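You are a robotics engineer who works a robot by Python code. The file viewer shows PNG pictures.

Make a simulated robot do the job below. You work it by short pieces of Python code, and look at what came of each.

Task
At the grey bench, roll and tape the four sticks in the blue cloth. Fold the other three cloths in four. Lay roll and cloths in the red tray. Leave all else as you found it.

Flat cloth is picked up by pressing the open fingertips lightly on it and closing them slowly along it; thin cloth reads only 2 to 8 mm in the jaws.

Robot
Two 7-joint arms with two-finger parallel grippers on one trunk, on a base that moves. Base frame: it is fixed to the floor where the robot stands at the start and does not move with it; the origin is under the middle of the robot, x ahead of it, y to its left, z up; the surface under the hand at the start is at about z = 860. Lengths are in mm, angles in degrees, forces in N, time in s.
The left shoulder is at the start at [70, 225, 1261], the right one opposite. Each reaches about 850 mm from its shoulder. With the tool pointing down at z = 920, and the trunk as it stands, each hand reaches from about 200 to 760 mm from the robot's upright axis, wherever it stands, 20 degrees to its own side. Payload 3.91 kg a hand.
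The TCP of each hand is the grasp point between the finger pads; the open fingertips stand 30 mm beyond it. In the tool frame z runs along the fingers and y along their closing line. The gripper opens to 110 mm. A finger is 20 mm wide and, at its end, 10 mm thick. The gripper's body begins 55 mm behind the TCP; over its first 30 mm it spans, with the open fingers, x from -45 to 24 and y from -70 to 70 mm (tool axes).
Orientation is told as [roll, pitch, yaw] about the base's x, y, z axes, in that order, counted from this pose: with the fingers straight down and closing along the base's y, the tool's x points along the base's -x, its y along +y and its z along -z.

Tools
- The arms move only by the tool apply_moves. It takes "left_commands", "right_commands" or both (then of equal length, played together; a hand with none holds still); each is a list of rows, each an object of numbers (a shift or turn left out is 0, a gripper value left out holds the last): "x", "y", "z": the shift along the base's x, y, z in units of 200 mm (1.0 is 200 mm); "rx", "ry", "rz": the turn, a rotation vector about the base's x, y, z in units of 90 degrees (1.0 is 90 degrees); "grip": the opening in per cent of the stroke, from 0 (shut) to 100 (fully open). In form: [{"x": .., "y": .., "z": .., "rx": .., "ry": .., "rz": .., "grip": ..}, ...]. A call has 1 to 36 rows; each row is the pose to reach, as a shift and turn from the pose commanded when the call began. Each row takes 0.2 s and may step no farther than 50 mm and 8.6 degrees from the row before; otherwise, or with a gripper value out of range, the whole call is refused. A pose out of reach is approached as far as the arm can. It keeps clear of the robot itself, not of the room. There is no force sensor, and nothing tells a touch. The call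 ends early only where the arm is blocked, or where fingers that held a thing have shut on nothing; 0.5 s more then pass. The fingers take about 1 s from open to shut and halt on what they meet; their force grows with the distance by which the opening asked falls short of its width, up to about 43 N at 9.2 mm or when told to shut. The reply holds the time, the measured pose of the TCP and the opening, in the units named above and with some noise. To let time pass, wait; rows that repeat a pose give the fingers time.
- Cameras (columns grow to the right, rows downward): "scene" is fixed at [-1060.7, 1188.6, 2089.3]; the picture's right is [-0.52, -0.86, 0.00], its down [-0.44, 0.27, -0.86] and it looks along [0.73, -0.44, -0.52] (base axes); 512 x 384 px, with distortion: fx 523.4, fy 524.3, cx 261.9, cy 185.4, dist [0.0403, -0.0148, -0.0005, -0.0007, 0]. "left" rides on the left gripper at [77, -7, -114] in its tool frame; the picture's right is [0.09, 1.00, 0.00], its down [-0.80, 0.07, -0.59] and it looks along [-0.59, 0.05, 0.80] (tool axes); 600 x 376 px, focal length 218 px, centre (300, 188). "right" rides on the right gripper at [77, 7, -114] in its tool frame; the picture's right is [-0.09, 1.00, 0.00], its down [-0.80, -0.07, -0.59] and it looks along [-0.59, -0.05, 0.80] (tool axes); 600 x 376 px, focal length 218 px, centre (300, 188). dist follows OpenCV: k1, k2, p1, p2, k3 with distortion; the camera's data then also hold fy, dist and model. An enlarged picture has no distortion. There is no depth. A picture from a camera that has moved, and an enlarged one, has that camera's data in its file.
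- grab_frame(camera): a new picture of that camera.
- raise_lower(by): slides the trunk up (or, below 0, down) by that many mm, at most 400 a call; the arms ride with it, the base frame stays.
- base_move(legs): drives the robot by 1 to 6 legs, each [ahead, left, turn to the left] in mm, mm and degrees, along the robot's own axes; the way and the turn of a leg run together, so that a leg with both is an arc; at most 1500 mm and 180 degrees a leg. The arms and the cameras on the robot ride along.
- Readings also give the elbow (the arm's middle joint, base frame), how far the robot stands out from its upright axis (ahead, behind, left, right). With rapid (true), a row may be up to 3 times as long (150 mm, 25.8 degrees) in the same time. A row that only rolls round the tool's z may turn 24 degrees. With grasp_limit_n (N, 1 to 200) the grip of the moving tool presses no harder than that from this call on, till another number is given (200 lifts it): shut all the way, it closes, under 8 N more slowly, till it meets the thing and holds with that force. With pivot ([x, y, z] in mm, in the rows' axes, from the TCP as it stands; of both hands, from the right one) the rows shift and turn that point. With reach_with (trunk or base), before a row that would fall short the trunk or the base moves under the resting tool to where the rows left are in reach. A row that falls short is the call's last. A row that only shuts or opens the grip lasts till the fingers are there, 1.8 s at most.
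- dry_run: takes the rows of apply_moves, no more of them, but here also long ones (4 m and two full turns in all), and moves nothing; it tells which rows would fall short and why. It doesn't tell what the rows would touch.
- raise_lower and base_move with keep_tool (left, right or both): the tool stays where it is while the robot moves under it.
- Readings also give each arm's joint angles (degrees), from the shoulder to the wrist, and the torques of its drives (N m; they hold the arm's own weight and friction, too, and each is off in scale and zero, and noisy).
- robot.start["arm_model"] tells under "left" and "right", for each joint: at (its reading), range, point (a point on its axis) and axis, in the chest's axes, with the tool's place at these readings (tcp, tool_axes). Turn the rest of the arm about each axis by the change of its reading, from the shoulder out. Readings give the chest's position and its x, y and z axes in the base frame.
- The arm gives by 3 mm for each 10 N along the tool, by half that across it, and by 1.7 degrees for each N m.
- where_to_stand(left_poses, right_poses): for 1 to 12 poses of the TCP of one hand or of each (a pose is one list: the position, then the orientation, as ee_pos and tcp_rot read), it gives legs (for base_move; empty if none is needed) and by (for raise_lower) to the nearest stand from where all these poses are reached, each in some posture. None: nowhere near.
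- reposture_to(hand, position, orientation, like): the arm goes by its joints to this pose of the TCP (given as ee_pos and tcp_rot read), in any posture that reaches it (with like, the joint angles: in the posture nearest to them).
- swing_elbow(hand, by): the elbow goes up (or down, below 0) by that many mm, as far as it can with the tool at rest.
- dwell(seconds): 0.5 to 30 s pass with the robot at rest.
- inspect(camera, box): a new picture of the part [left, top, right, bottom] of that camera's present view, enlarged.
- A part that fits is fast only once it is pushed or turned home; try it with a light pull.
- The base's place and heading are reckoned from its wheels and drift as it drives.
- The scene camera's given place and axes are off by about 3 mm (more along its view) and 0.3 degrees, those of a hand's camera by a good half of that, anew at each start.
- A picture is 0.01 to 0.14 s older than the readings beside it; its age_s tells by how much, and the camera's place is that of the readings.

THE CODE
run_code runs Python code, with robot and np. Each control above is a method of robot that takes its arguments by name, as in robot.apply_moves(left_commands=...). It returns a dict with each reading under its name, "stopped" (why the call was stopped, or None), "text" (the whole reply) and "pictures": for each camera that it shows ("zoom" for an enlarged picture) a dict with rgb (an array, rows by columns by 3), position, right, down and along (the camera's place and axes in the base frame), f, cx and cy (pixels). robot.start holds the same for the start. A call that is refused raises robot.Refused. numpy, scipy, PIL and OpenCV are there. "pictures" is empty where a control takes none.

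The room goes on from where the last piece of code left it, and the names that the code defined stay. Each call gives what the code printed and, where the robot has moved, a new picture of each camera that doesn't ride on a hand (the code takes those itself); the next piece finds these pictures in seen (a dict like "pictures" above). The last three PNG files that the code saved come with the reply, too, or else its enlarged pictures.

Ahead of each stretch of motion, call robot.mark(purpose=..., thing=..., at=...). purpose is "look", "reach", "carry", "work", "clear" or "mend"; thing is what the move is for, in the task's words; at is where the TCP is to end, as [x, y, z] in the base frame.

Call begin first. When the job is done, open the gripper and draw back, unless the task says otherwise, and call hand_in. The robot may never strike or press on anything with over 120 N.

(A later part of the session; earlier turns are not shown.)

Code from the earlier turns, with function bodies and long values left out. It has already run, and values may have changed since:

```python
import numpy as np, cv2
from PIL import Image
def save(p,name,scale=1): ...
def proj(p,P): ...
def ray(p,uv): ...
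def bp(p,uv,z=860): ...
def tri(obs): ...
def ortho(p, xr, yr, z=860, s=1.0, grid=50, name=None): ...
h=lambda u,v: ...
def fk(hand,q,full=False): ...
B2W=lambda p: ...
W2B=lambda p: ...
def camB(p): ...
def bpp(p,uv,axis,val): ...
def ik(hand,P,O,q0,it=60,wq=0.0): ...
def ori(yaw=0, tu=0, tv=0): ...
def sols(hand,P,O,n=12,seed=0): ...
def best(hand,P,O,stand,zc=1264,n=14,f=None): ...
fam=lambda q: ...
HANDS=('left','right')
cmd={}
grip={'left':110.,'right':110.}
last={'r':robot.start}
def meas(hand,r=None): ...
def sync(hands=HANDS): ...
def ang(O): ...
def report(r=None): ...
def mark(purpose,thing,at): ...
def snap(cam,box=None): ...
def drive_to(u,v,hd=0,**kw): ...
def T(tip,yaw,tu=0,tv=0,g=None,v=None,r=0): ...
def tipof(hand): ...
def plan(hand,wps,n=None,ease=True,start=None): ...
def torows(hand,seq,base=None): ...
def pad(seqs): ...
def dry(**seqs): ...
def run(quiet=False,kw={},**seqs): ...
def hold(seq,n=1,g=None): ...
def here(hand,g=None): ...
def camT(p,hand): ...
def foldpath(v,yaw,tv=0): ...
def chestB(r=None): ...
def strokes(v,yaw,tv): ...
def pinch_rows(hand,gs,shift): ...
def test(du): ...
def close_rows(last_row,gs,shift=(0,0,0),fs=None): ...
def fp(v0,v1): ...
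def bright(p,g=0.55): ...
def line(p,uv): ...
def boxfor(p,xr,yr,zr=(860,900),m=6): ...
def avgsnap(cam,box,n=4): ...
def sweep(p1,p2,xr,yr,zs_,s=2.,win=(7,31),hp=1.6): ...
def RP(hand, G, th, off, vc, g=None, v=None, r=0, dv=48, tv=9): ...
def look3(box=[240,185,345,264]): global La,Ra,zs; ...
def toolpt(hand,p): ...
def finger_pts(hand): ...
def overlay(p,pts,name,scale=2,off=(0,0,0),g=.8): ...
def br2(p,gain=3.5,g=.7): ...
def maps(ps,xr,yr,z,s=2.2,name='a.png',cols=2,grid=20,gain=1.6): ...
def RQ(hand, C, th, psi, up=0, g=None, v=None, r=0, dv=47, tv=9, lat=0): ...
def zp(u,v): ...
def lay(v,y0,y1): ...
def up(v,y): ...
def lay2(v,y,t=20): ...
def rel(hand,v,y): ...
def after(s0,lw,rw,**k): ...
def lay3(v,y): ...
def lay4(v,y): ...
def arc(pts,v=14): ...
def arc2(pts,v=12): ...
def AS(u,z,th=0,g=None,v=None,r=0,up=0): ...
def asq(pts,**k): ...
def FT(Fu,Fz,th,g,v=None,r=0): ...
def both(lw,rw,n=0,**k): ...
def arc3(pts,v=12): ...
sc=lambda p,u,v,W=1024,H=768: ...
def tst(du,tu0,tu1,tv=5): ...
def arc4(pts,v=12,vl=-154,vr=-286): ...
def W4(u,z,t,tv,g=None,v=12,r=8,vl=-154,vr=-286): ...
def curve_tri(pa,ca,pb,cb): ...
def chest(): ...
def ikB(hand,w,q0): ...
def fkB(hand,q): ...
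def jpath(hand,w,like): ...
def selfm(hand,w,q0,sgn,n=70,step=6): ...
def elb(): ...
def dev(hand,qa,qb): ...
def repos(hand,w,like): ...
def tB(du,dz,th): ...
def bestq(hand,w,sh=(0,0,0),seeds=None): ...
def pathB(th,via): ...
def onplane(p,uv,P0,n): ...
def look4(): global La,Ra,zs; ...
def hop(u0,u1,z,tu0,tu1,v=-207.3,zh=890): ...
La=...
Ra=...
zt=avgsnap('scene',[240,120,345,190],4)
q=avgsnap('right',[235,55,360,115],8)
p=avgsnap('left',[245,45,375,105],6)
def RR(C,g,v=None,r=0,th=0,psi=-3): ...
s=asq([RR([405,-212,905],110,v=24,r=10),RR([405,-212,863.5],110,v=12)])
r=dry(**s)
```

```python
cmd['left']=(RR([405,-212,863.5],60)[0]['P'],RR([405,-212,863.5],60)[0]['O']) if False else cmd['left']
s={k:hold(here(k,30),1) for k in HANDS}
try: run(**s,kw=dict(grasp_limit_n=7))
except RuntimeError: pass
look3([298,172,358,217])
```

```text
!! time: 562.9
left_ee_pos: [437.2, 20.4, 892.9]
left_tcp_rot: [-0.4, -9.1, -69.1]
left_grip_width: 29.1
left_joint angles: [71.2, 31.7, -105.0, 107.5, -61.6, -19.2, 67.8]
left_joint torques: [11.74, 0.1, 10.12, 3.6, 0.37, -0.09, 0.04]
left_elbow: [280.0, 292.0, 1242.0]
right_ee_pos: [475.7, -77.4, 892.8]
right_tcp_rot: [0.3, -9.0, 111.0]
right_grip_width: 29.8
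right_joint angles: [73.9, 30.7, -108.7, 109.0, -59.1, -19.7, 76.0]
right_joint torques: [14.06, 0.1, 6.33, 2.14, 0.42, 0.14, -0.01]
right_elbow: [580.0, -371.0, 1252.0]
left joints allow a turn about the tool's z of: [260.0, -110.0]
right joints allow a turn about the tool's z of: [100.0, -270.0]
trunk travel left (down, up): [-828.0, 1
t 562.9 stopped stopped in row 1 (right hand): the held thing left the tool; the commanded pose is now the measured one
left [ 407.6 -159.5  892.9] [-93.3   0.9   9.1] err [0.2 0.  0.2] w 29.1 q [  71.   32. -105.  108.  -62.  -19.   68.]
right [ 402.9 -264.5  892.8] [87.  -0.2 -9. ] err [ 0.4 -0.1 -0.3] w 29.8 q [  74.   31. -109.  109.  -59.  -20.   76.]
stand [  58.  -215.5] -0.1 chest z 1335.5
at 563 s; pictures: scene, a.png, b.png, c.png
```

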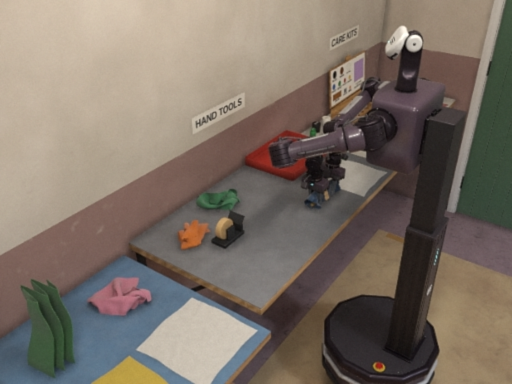

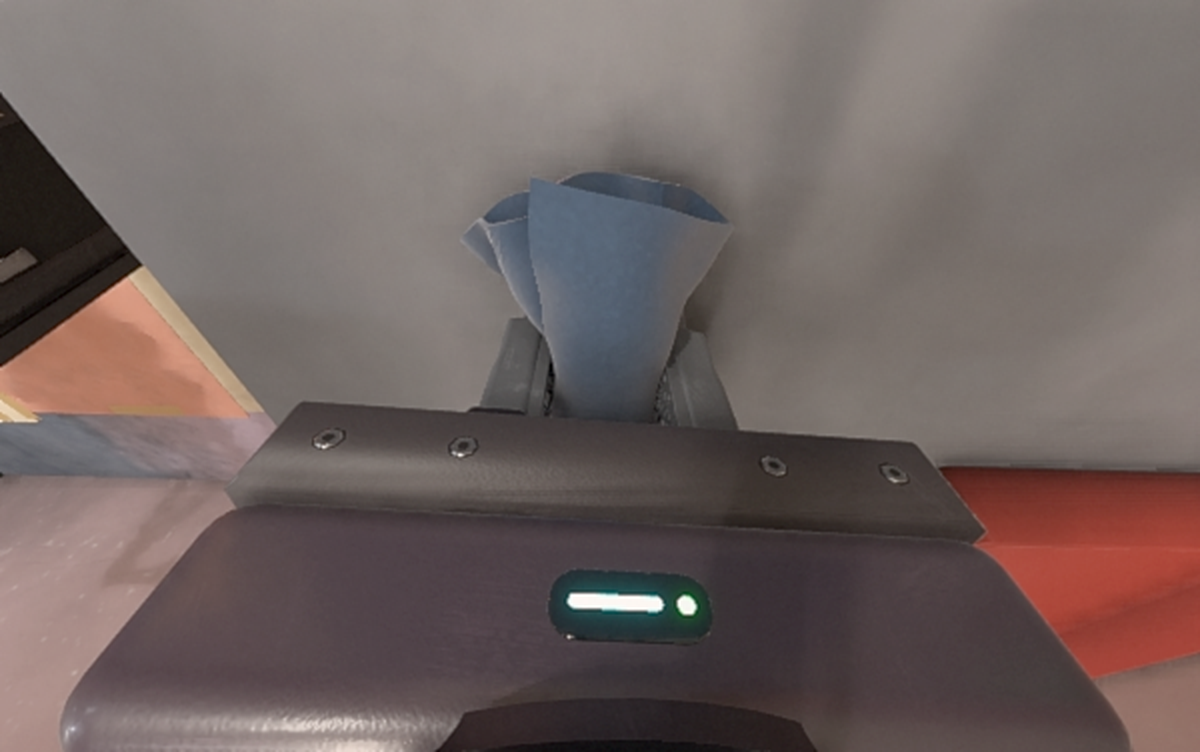

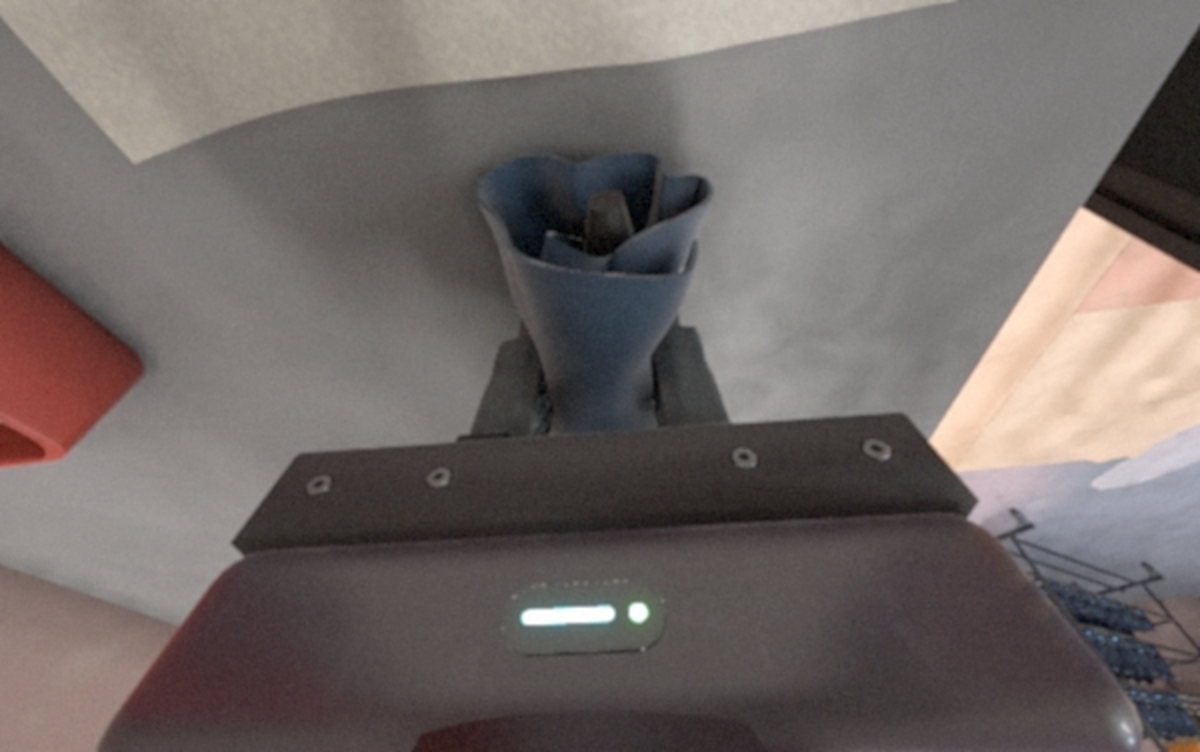

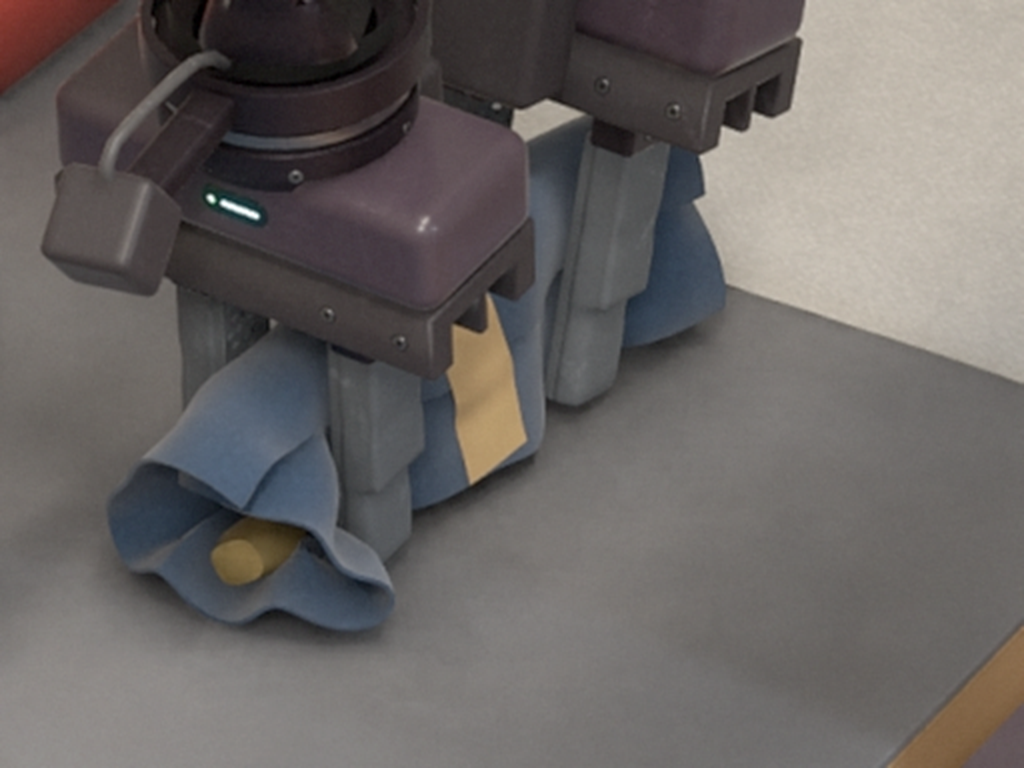

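```python
s={k:hold(here(k,0),1) for k in HANDS}
try: run(**s)
except RuntimeError: pass
look3([298,172,358,217])
```

```text
t 563.6 stopped None
left [ 407.3 -159.3  892.8] [-93.3   1.    9.1] err [-0.2  0.2 -0.1] w 28.8 q [  71.   32. -105.  108.  -62.  -19.   68.]
right [ 403.  -264.4  892.9] [87.  -0.2 -9. ] err [0.2 0.1 0.1] w 29.8 q [  74.   31. -109.  109.  -59.  -20.   76.]
stand [  58.  -215.5] -0.1 chest z 1335.5
at 564 s; pictures: scene, a.png, b.png, c.png
```

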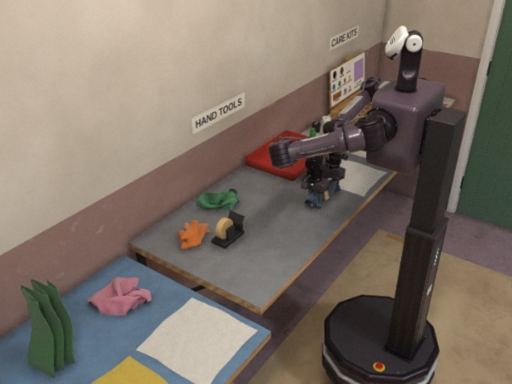

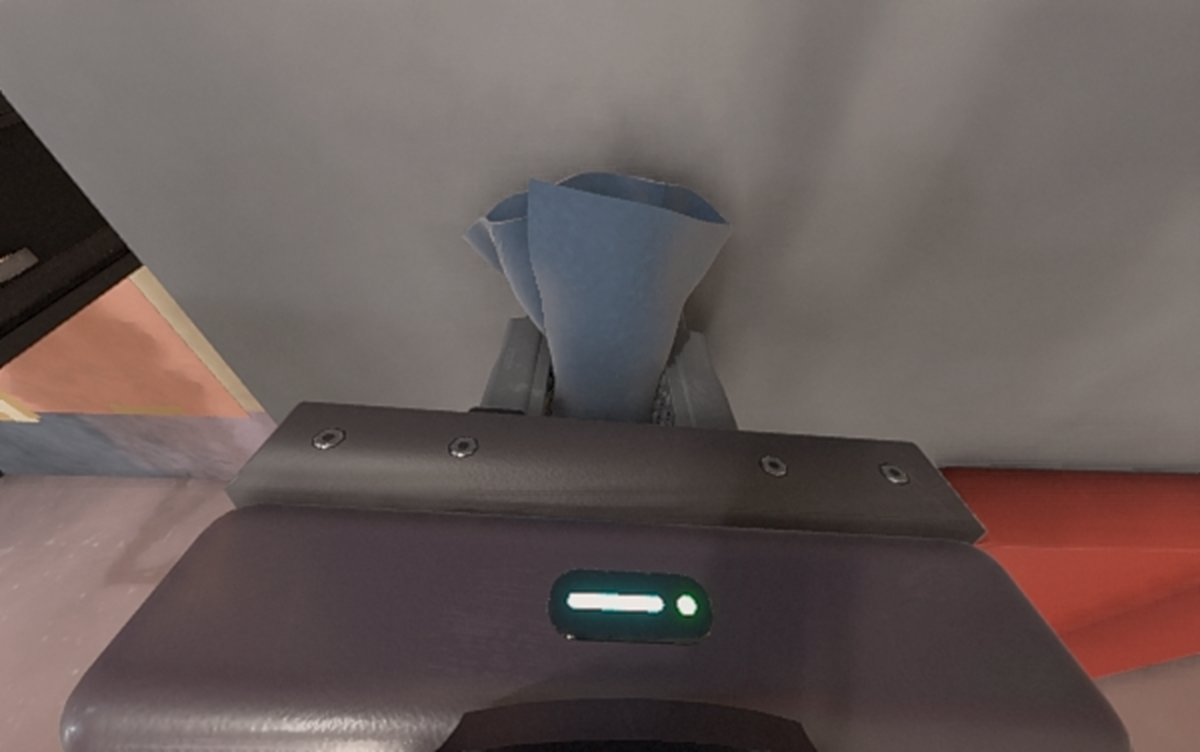

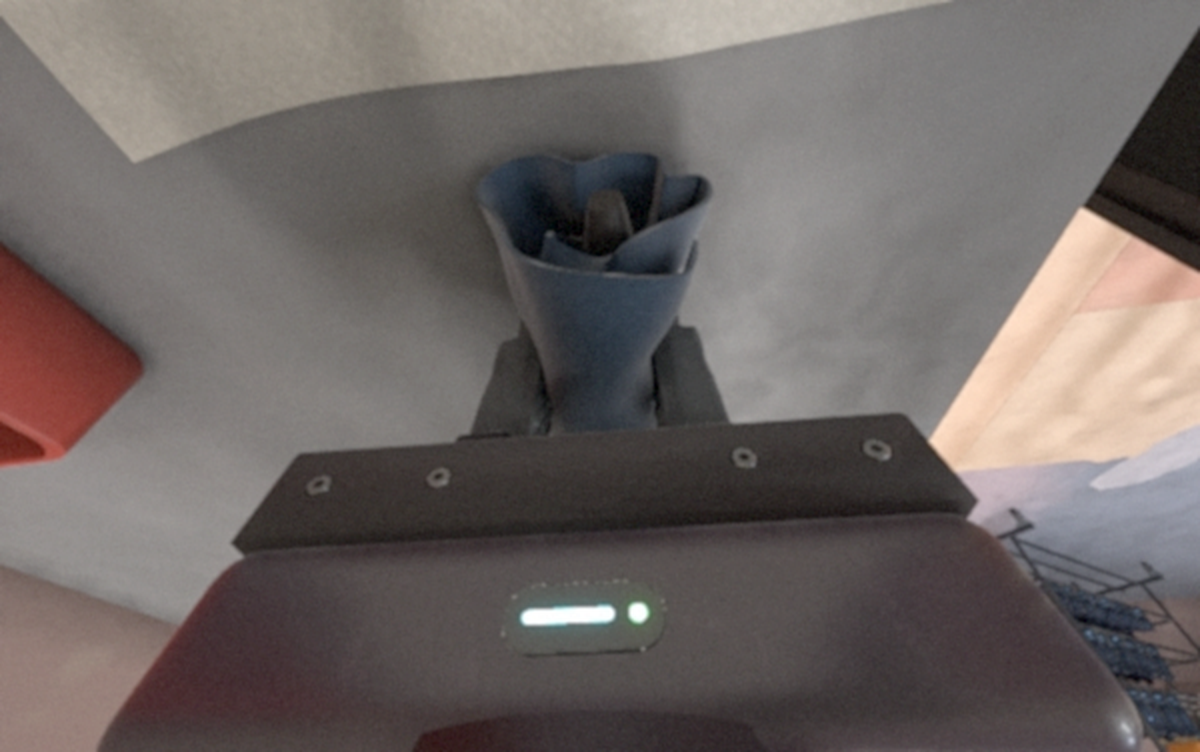

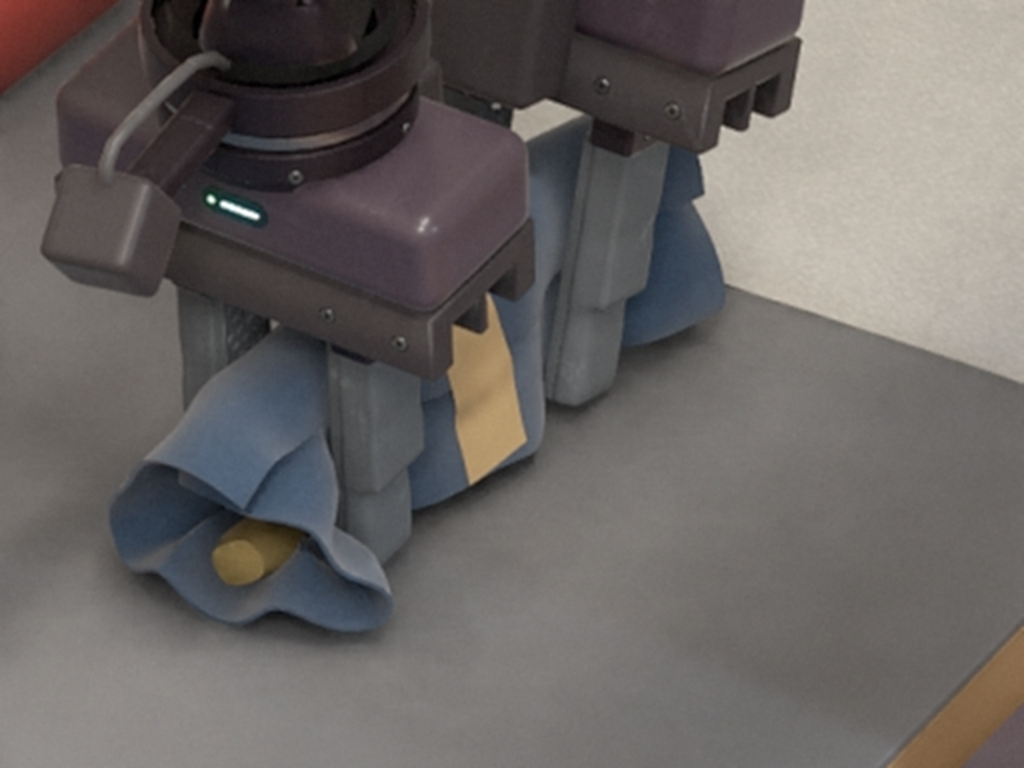

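```python
mark('carry','roll',[430,-290,975])
s=asq([RR([405,-212,885],0,v=10,r=8),RR([425,-235,945],0,v=22)])
r=dry(**s)
if 'every row' in r['text']:
    run(**s); look3([290,155,360,208])
```

```text
7 rows: every row is in reach
!! time: 565.5
left_ee_pos: [465.5, 7.6, 974.8]
left_tcp_rot: [-0.2, -8.9, -69.0]
left_grip_width: 16.8
left_joint angles: [78.8, 28.8, -97.1, 110.9, -72.9, -11.8, 76.8]
left_joint torques: [12.37, -0.34, 10.76, 1.78, 0.2, 0.1, 0.0]
left_elbow: [301.0, 286.0, 1277.0]
right_ee_pos: [503.4, -91.1, 974.5]
right_tcp_rot: [0.1, -9.2, 111.0]
right_grip_width: 14.7
right_joint angles: [82.3, 37.5, -101.8, 117.2, -68.8, -11.6, 79.9]
right_joint torques: [13.89, -0.41, 6.92, 1.07, 0.53, 0.18, -0.09]
right_elbow: [585.0, -402.0, 1295.0]
left joints allow a turn about the tool's z of: [270.0, -100.0]
right joints allow a turn about the tool's z of: [90.0, -270.0]
trunk travel left (down, up): [-828.0, 112
t 565.5 stopped stopped in row 7 (right hand): the held thing left the tool; the commanded pose is now the measured one
left [ 428.2 -182.8  974.8] [-93.1   0.7   8.9] err [ 0.4 -0.4  0.2] w 16.8 q [ 79.  29. -97. 111. -73. -12.  77.]
right [ 422.6 -288.3  974.5] [86.9 -0.4 -9.2] err [ 0.3 -0.7 -0.1] w 14.7 q [  82.   38. -102.  117.  -69.  -12.   80.]
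stand [  58.  -215.5] -0.1 chest z 1335.5
Traceback (most recent call last):
  File "code228", line 5, in <module>
    run(**s); look3([290,155,360,208])
    ~~~^^^^^
  File "code9", line 48, in run
    print('!!',r['text'][:700]); report(); sync(tuple(seqs)); raise RuntimeError('stopped')
                                                              ^^^^^^^^^^^^^^^^^^^^^^^^^^^^^
RuntimeError: stopped
at 566 s; pictures: scene
```

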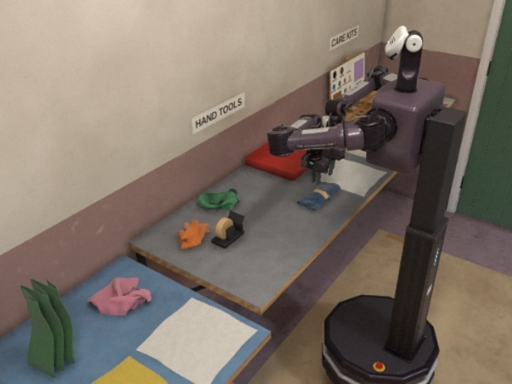

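```python
look3([298,172,358,217]); report()
```

```text
t 565.5 stopped stopped in row 7 (right hand): the held thing left the tool; the commanded pose is now the measured one
left [ 428.2 -182.8  974.8] [-93.1   0.7   8.9] err [0. 0. 0.] w 16.8 q [ 79.  29. -97. 111. -73. -12.  77.]
right [ 422.6 -288.3  974.5] [86.9 -0.4 -9.2] err [0. 0. 0.] w 14.7 q [  82.   38. -102.  117.  -69.  -12.   80.]
stand [  58.  -215.5] -0.1 chest z 1335.5
at 566 s; pictures: a.png, b.png, c.png
```

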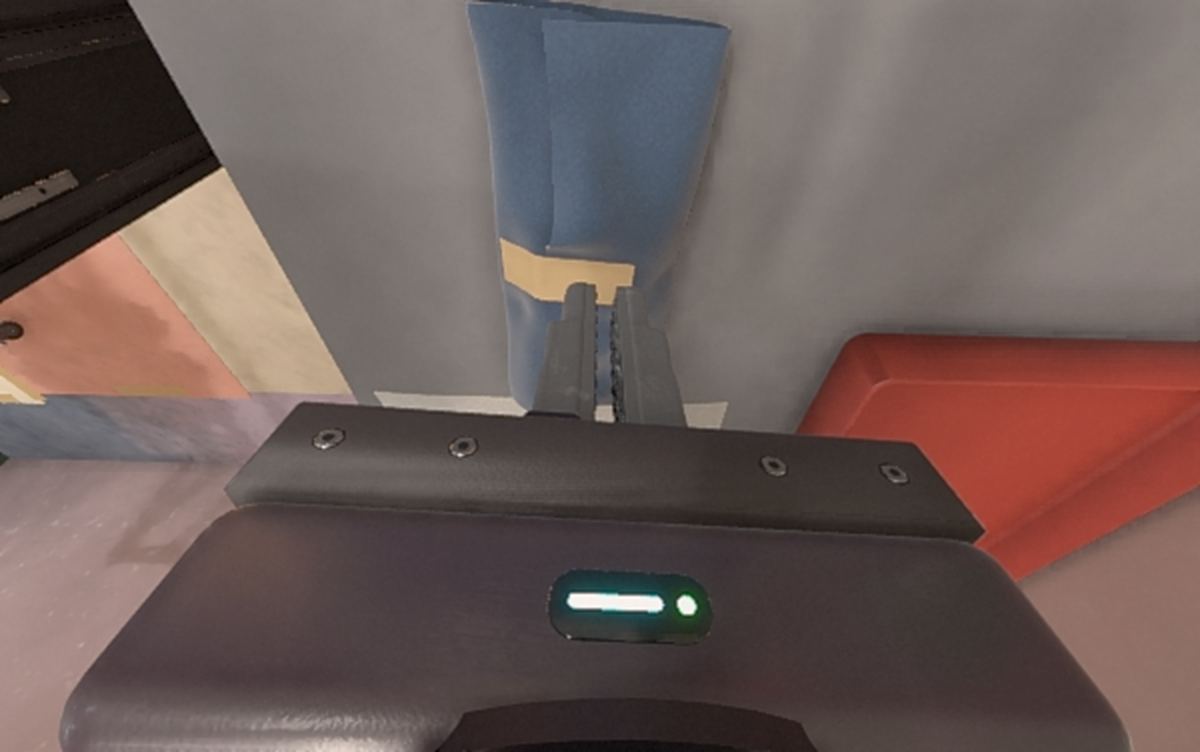

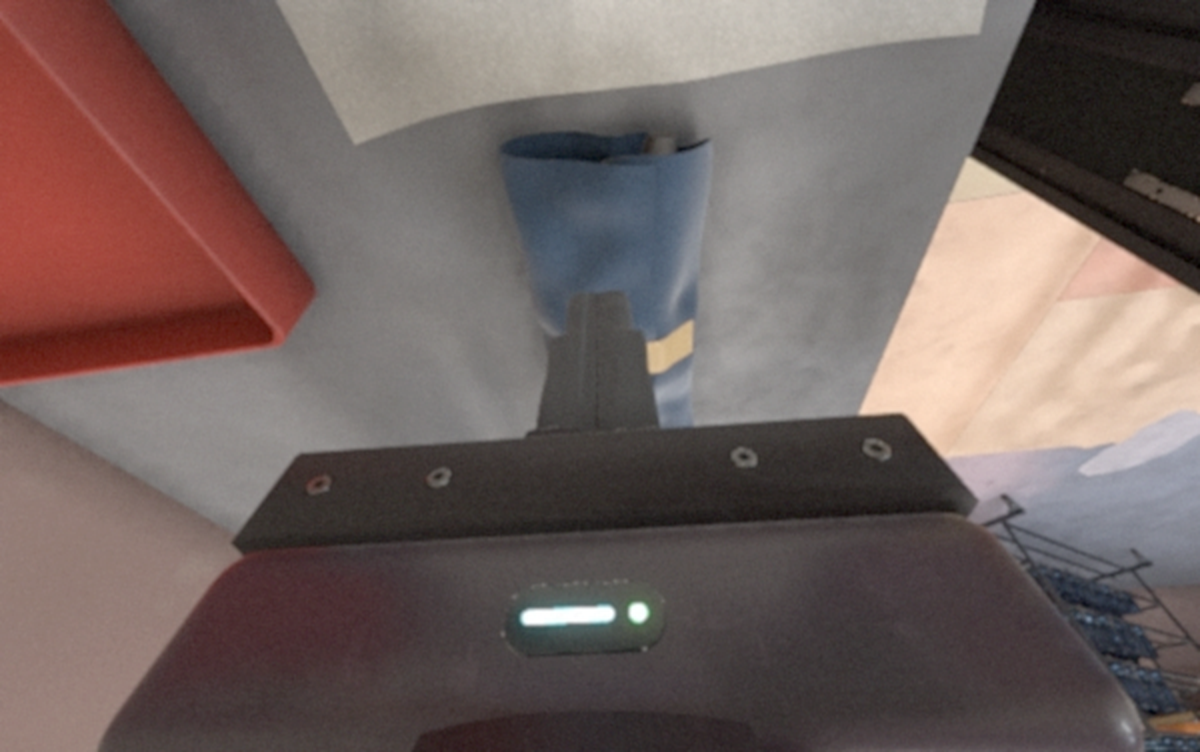

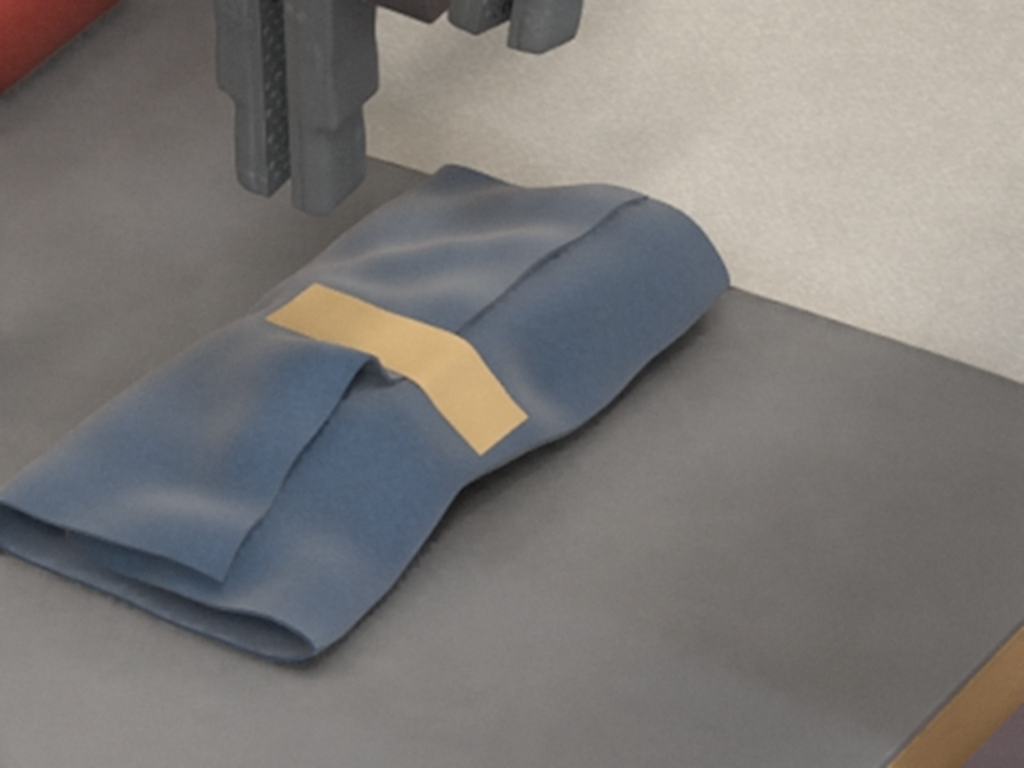

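```python
q=avgsnap('right',[240,45,370,110],8)
Image.fromarray(br2(q,3.0,.6)).resize((1200,752),Image.LANCZOS).save('a.png')
maps([La,Ra],[330,490],[-350,-80],z=869,s=3.6,name='b.png',cols=1,grid=20,gain=1.9)
print(bp(Ra,h(662,139),869))
```

```text
[ 389.2 -315.2  869. ]
at 566 s; pictures: a.png, b.png
```

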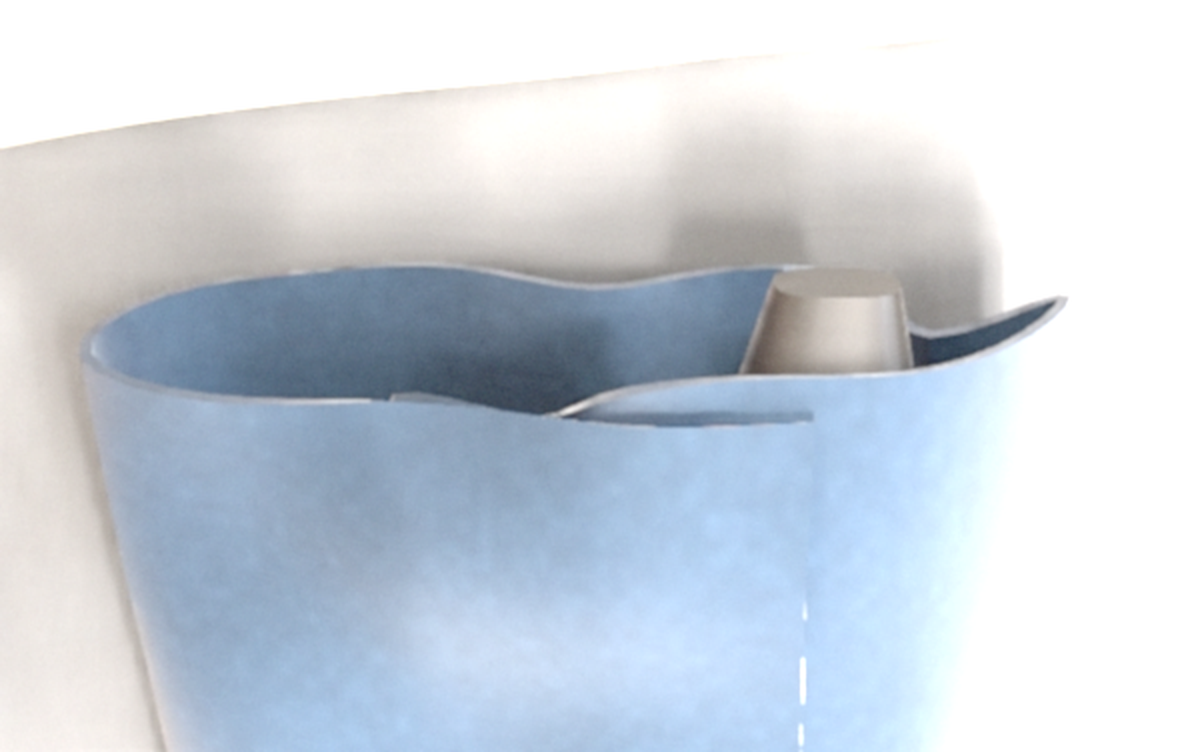

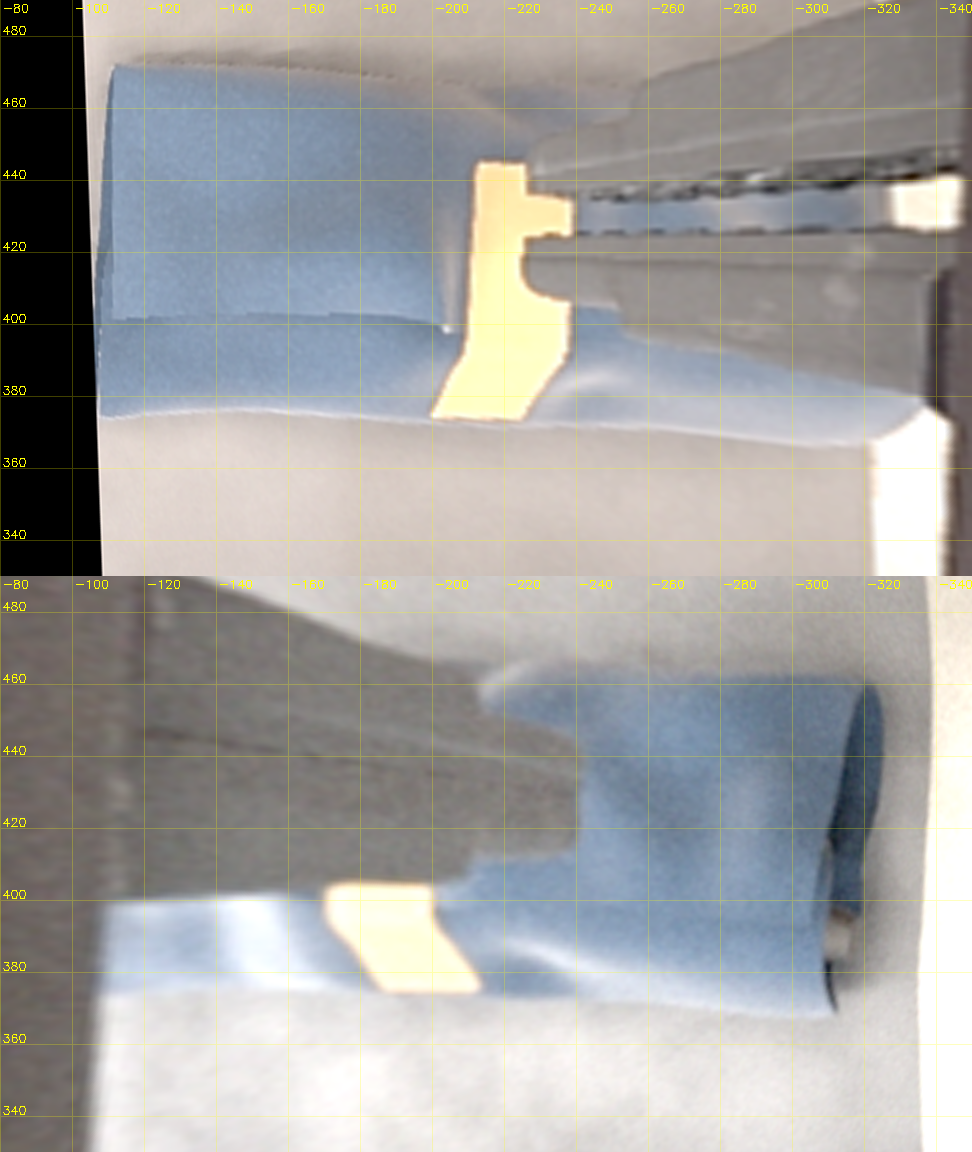

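```python
mark('mend','roll',[420,-264,893])
s0=asq([RR([422,-222,935],110,v=24)]); s0={k:hold(v,2) for k,v in s0.items()}
run(**s0,kw=dict(grasp_limit_n=15),quiet=True)
print([last['r'][k+'_grip_width'] for k in HANDS])
if min(last['r'][k+'_grip_width'] for k in HANDS)>100:
    s=asq([RR([420,-212,900],110,v=22,r=10),RR([420,-212,863.5],110,v=12)])
    run(**s,quiet=True)
    def shut(lim,g=0,tmax=6,hands=HANDS):
        t0=last['r']['time']; prev=None
        try: run(**{k:here(k,g) for k in hands},kw=dict(grasp_limit_n=lim),quiet=True)
        except RuntimeError: pass
        while last['r']['time']-t0<tmax:
            w=np.array([last['r'][k+'_grip_width'] for k in hands]); print(last['r']['time'],w)
            if prev is not None and np.abs(w-prev).max()<0.6 and last['r']['time']-t0>1.8: break
            prev=w; last['r']=robot.dwell(seconds=0.5)
    shut(8,tmax=9); look3([298,172,358,217])
```

```text
[110.0, 110.0]
574.5 [42. 43.]
575.4 [41.9 43. ]
at 577 s; pictures: scene, a.png, b.png, c.png
```

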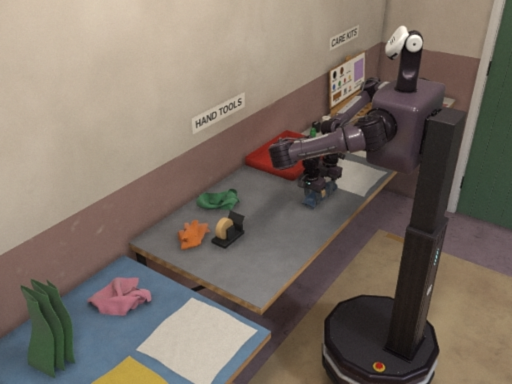

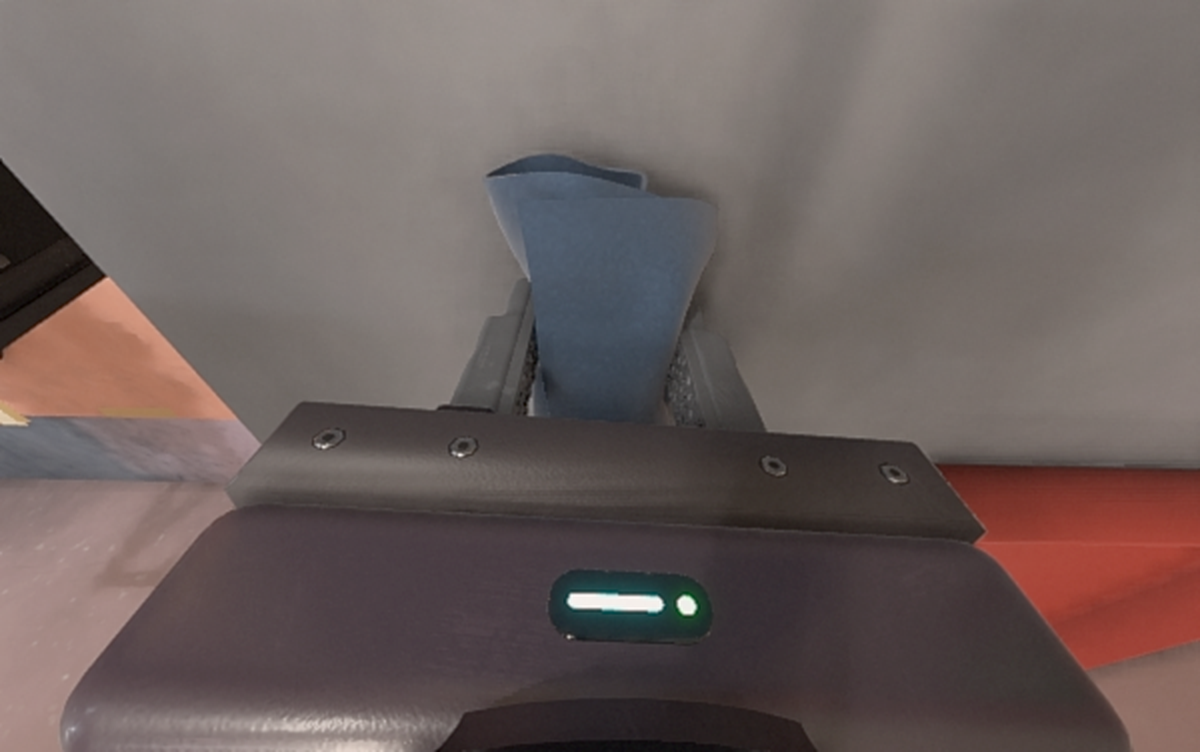

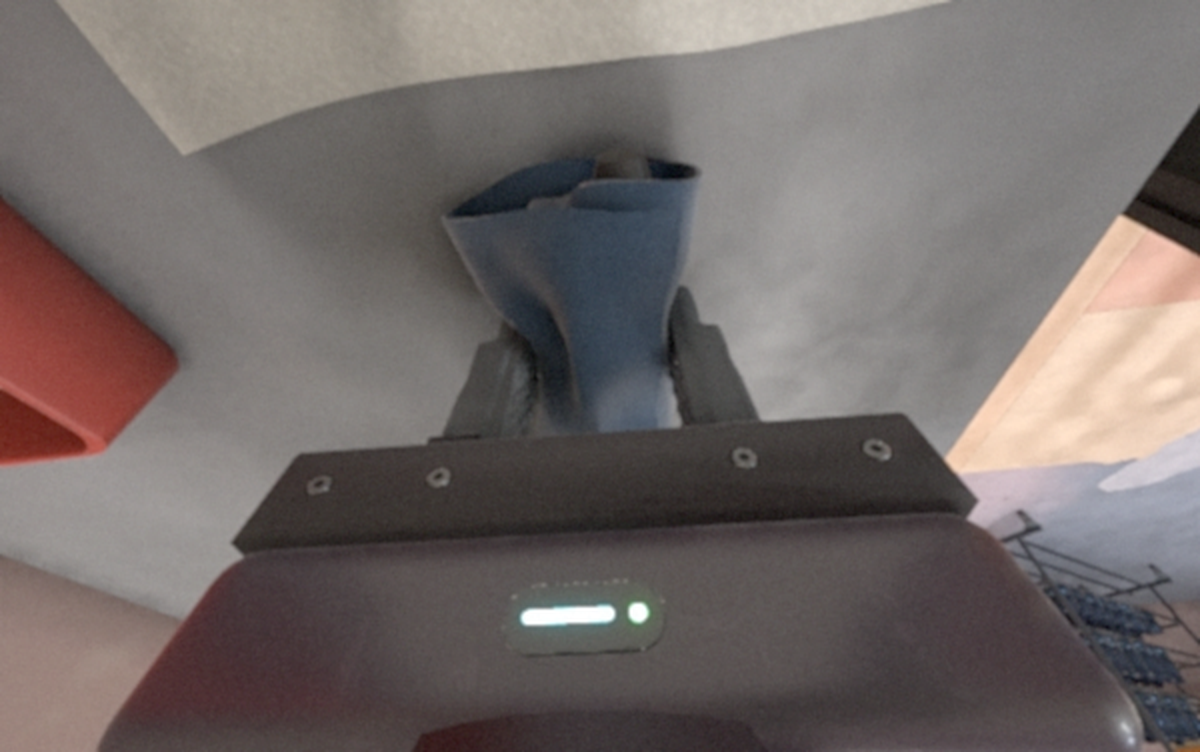

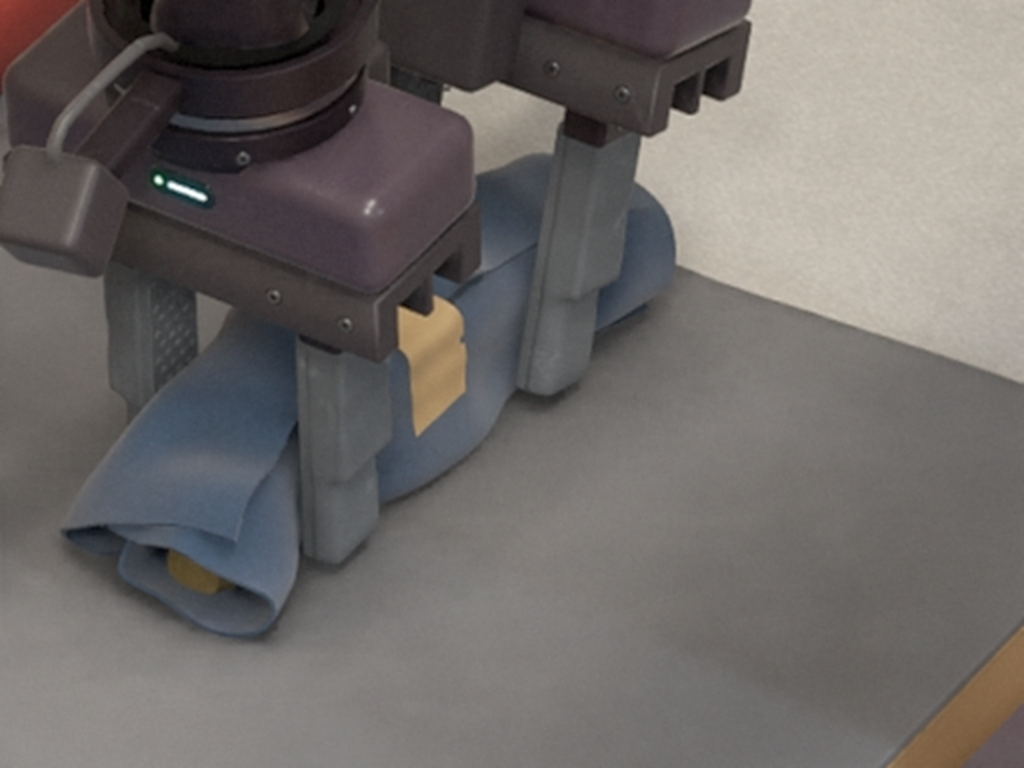

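```python
mark('carry','roll',[420,-264,908])
s=asq([RR([420,-212,879],0,v=6)])
try: run(**s)
except RuntimeError: pass
look3([298,172,358,217])
```

```text
t 579.1 stopped None
left [ 422.7 -158.8  908.7] [-93.2   0.4   8.9] err [-0.1  0.5  0.1] w 41.9 q [  72.   32. -102.  107.  -64.  -18.   68.]
right [ 417.4 -264.4  908.4] [86.8 -0.3 -8.7] err [ 0.2  0.3 -0.2] w 43.0 q [  75.   31. -106.  108.  -62.  -18.   76.]
stand [  58.1 -215.5] -0.1 chest z 1335.1
at 579 s; pictures: scene, a.png, b.png, c.png
```

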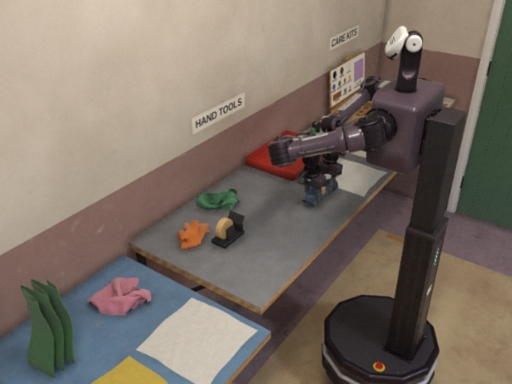

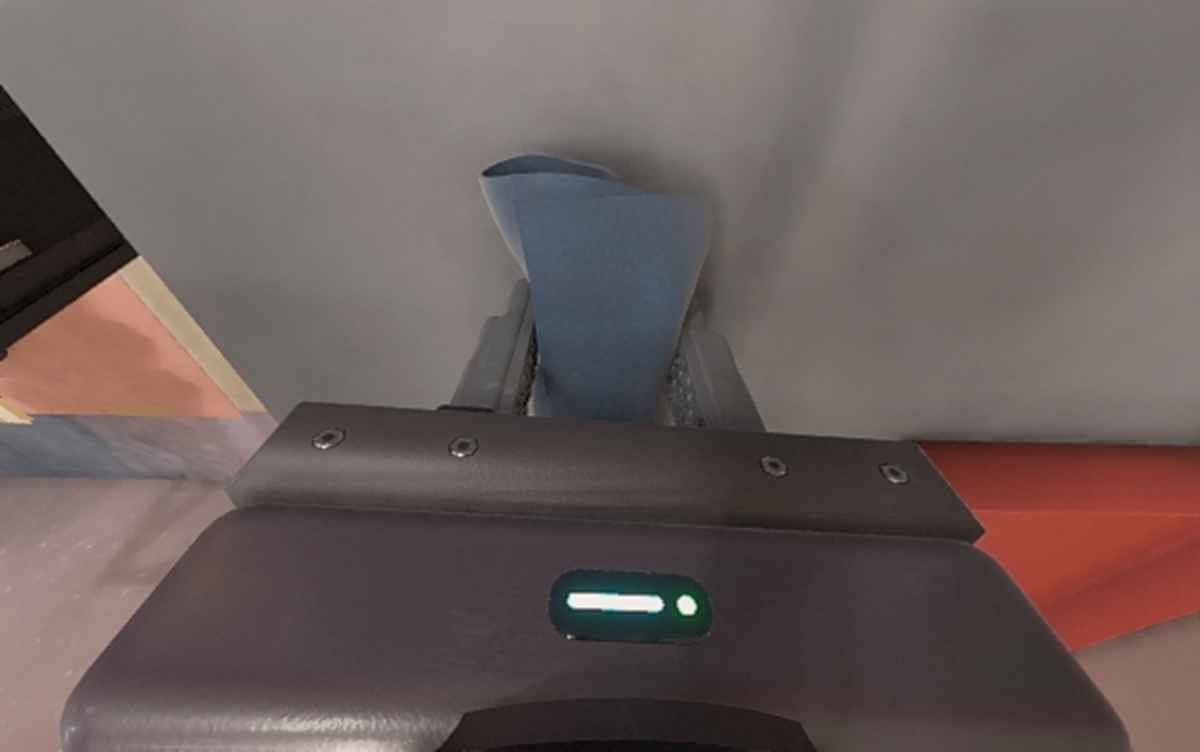

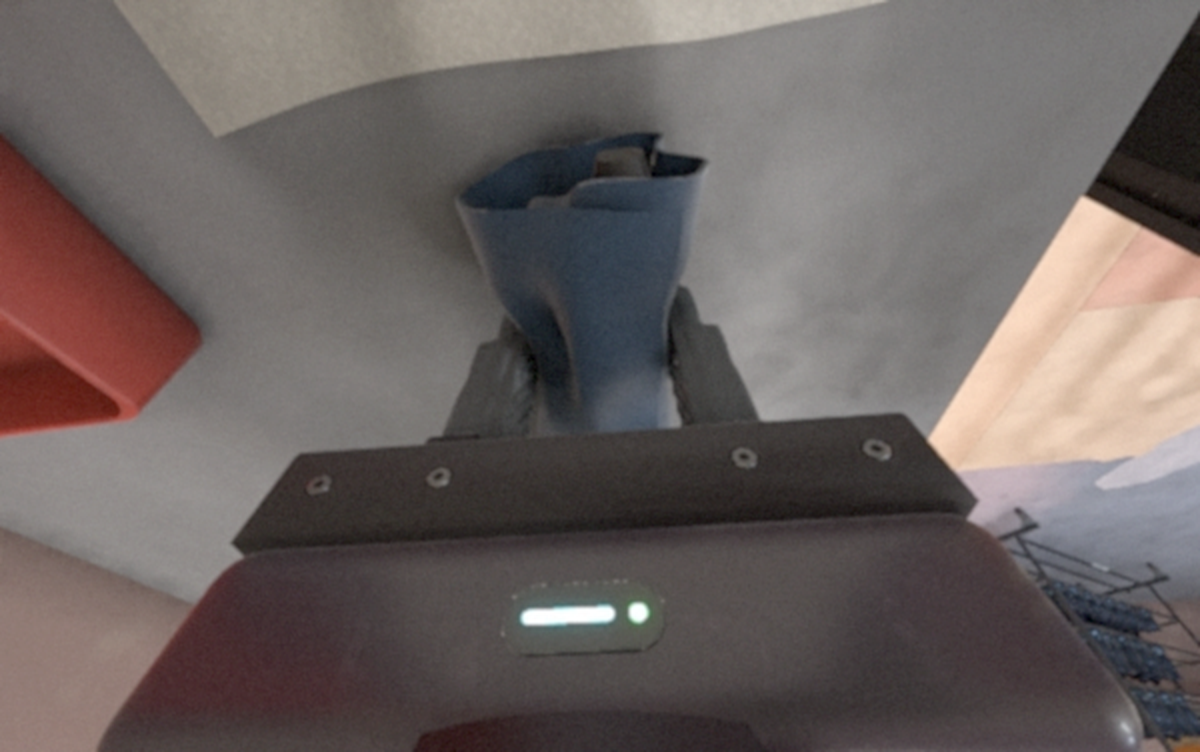

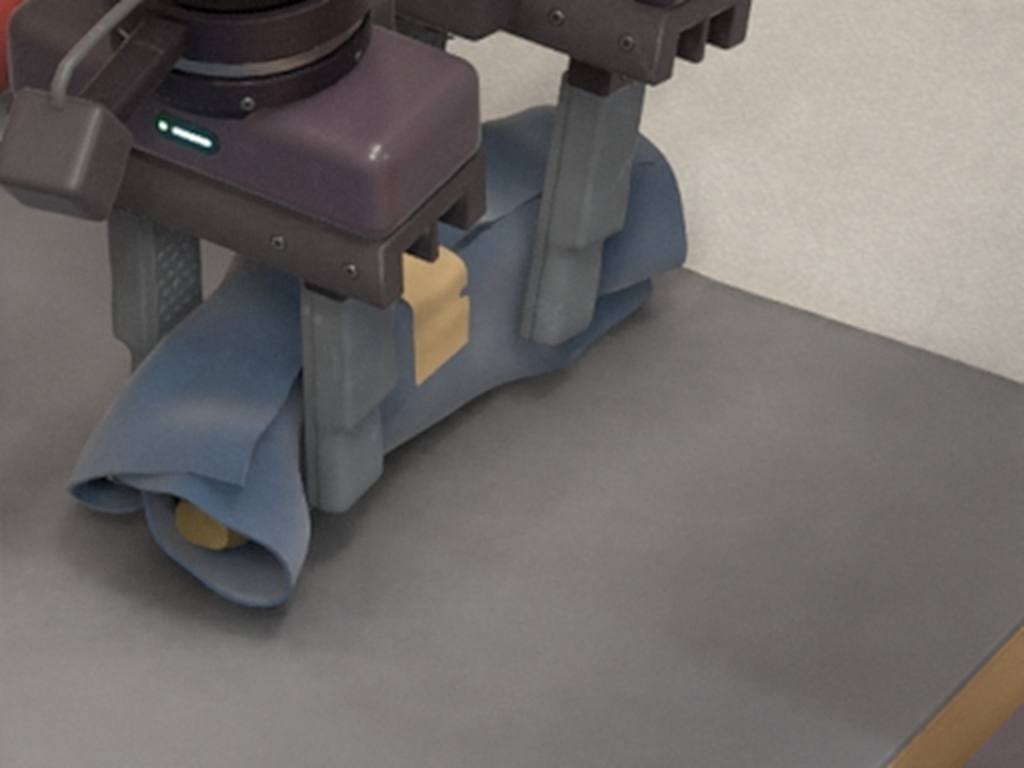

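```python
for nm,uv,z in [('NL rim',(518,562),905),('FL rim',(52,408),905),('NL bot',(515,636),860),('FL bot',(55,482),860)]: print(nm,bp(zt,sc(zt,*uv),z))
mark('carry','roll',[790,-450,900])
s=asq([RR([425,-213,915],0,v=14,r=15),RR([470,-215,948],0,v=20,th=-4,psi=-1.5)])
s2=after(s,*[[a,b] for a,b in zip(RR([620,-215,948],0,v=30,th=-12,psi=0),RR([628,-215,868],0,v=30,th=-12,psi=0))])
r=dry(**s2)
if 'every row' in r['text']:
    run(**s)
    if min(last['r'][k+'_grip_width'] for k in HANDS)>18:
        drive_to(215,-398)
    look3([255,125,345,192])
```

```text
NL rim [ 585.8 -267.8  905. ]
FL rim [ 855.9 -266.7  905. ]
NL bot [ 590.2 -274.7  860. ]
FL bot [ 858.9 -272.1  860. ]
16 rows: every row is in reach
t 581.1 stopped None
left [ 469.1 -162.   977.1] [-91.5  -3.7   9.1] err [-0.2  0.2 -0.5] w 41.9 q [ 80.  32. -97. 108. -71. -14.  72.]
right [ 466.3 -267.8  978. ] [88.3 -4.4 -8.8] err [-0.2 -0.2  0.4] w 43.0 q [  84.   32. -101.  110.  -68.  -12.   76.]
stand [  58.  -215.5] -0.1 chest z 1335.7
t 590.1 stopped None
left [ 626.3 -342.6  977.3] [-91.2  -3.8   9.2] err [0. 0. 0.] w 41.7 q [ 80.  32. -97. 108. -71. -14.  72.]
right [ 624.1 -448.2  977.6] [88.6 -4.3 -8.8] err [0. 0. 0.] w 43.0 q [  84.   32. -101.  110.  -68.  -12.   76.]
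stand [ 211.4 -397.4] -0.2 chest z 1335.7
at 590 s; pictures: scene, a.png, b.png, c.png
```

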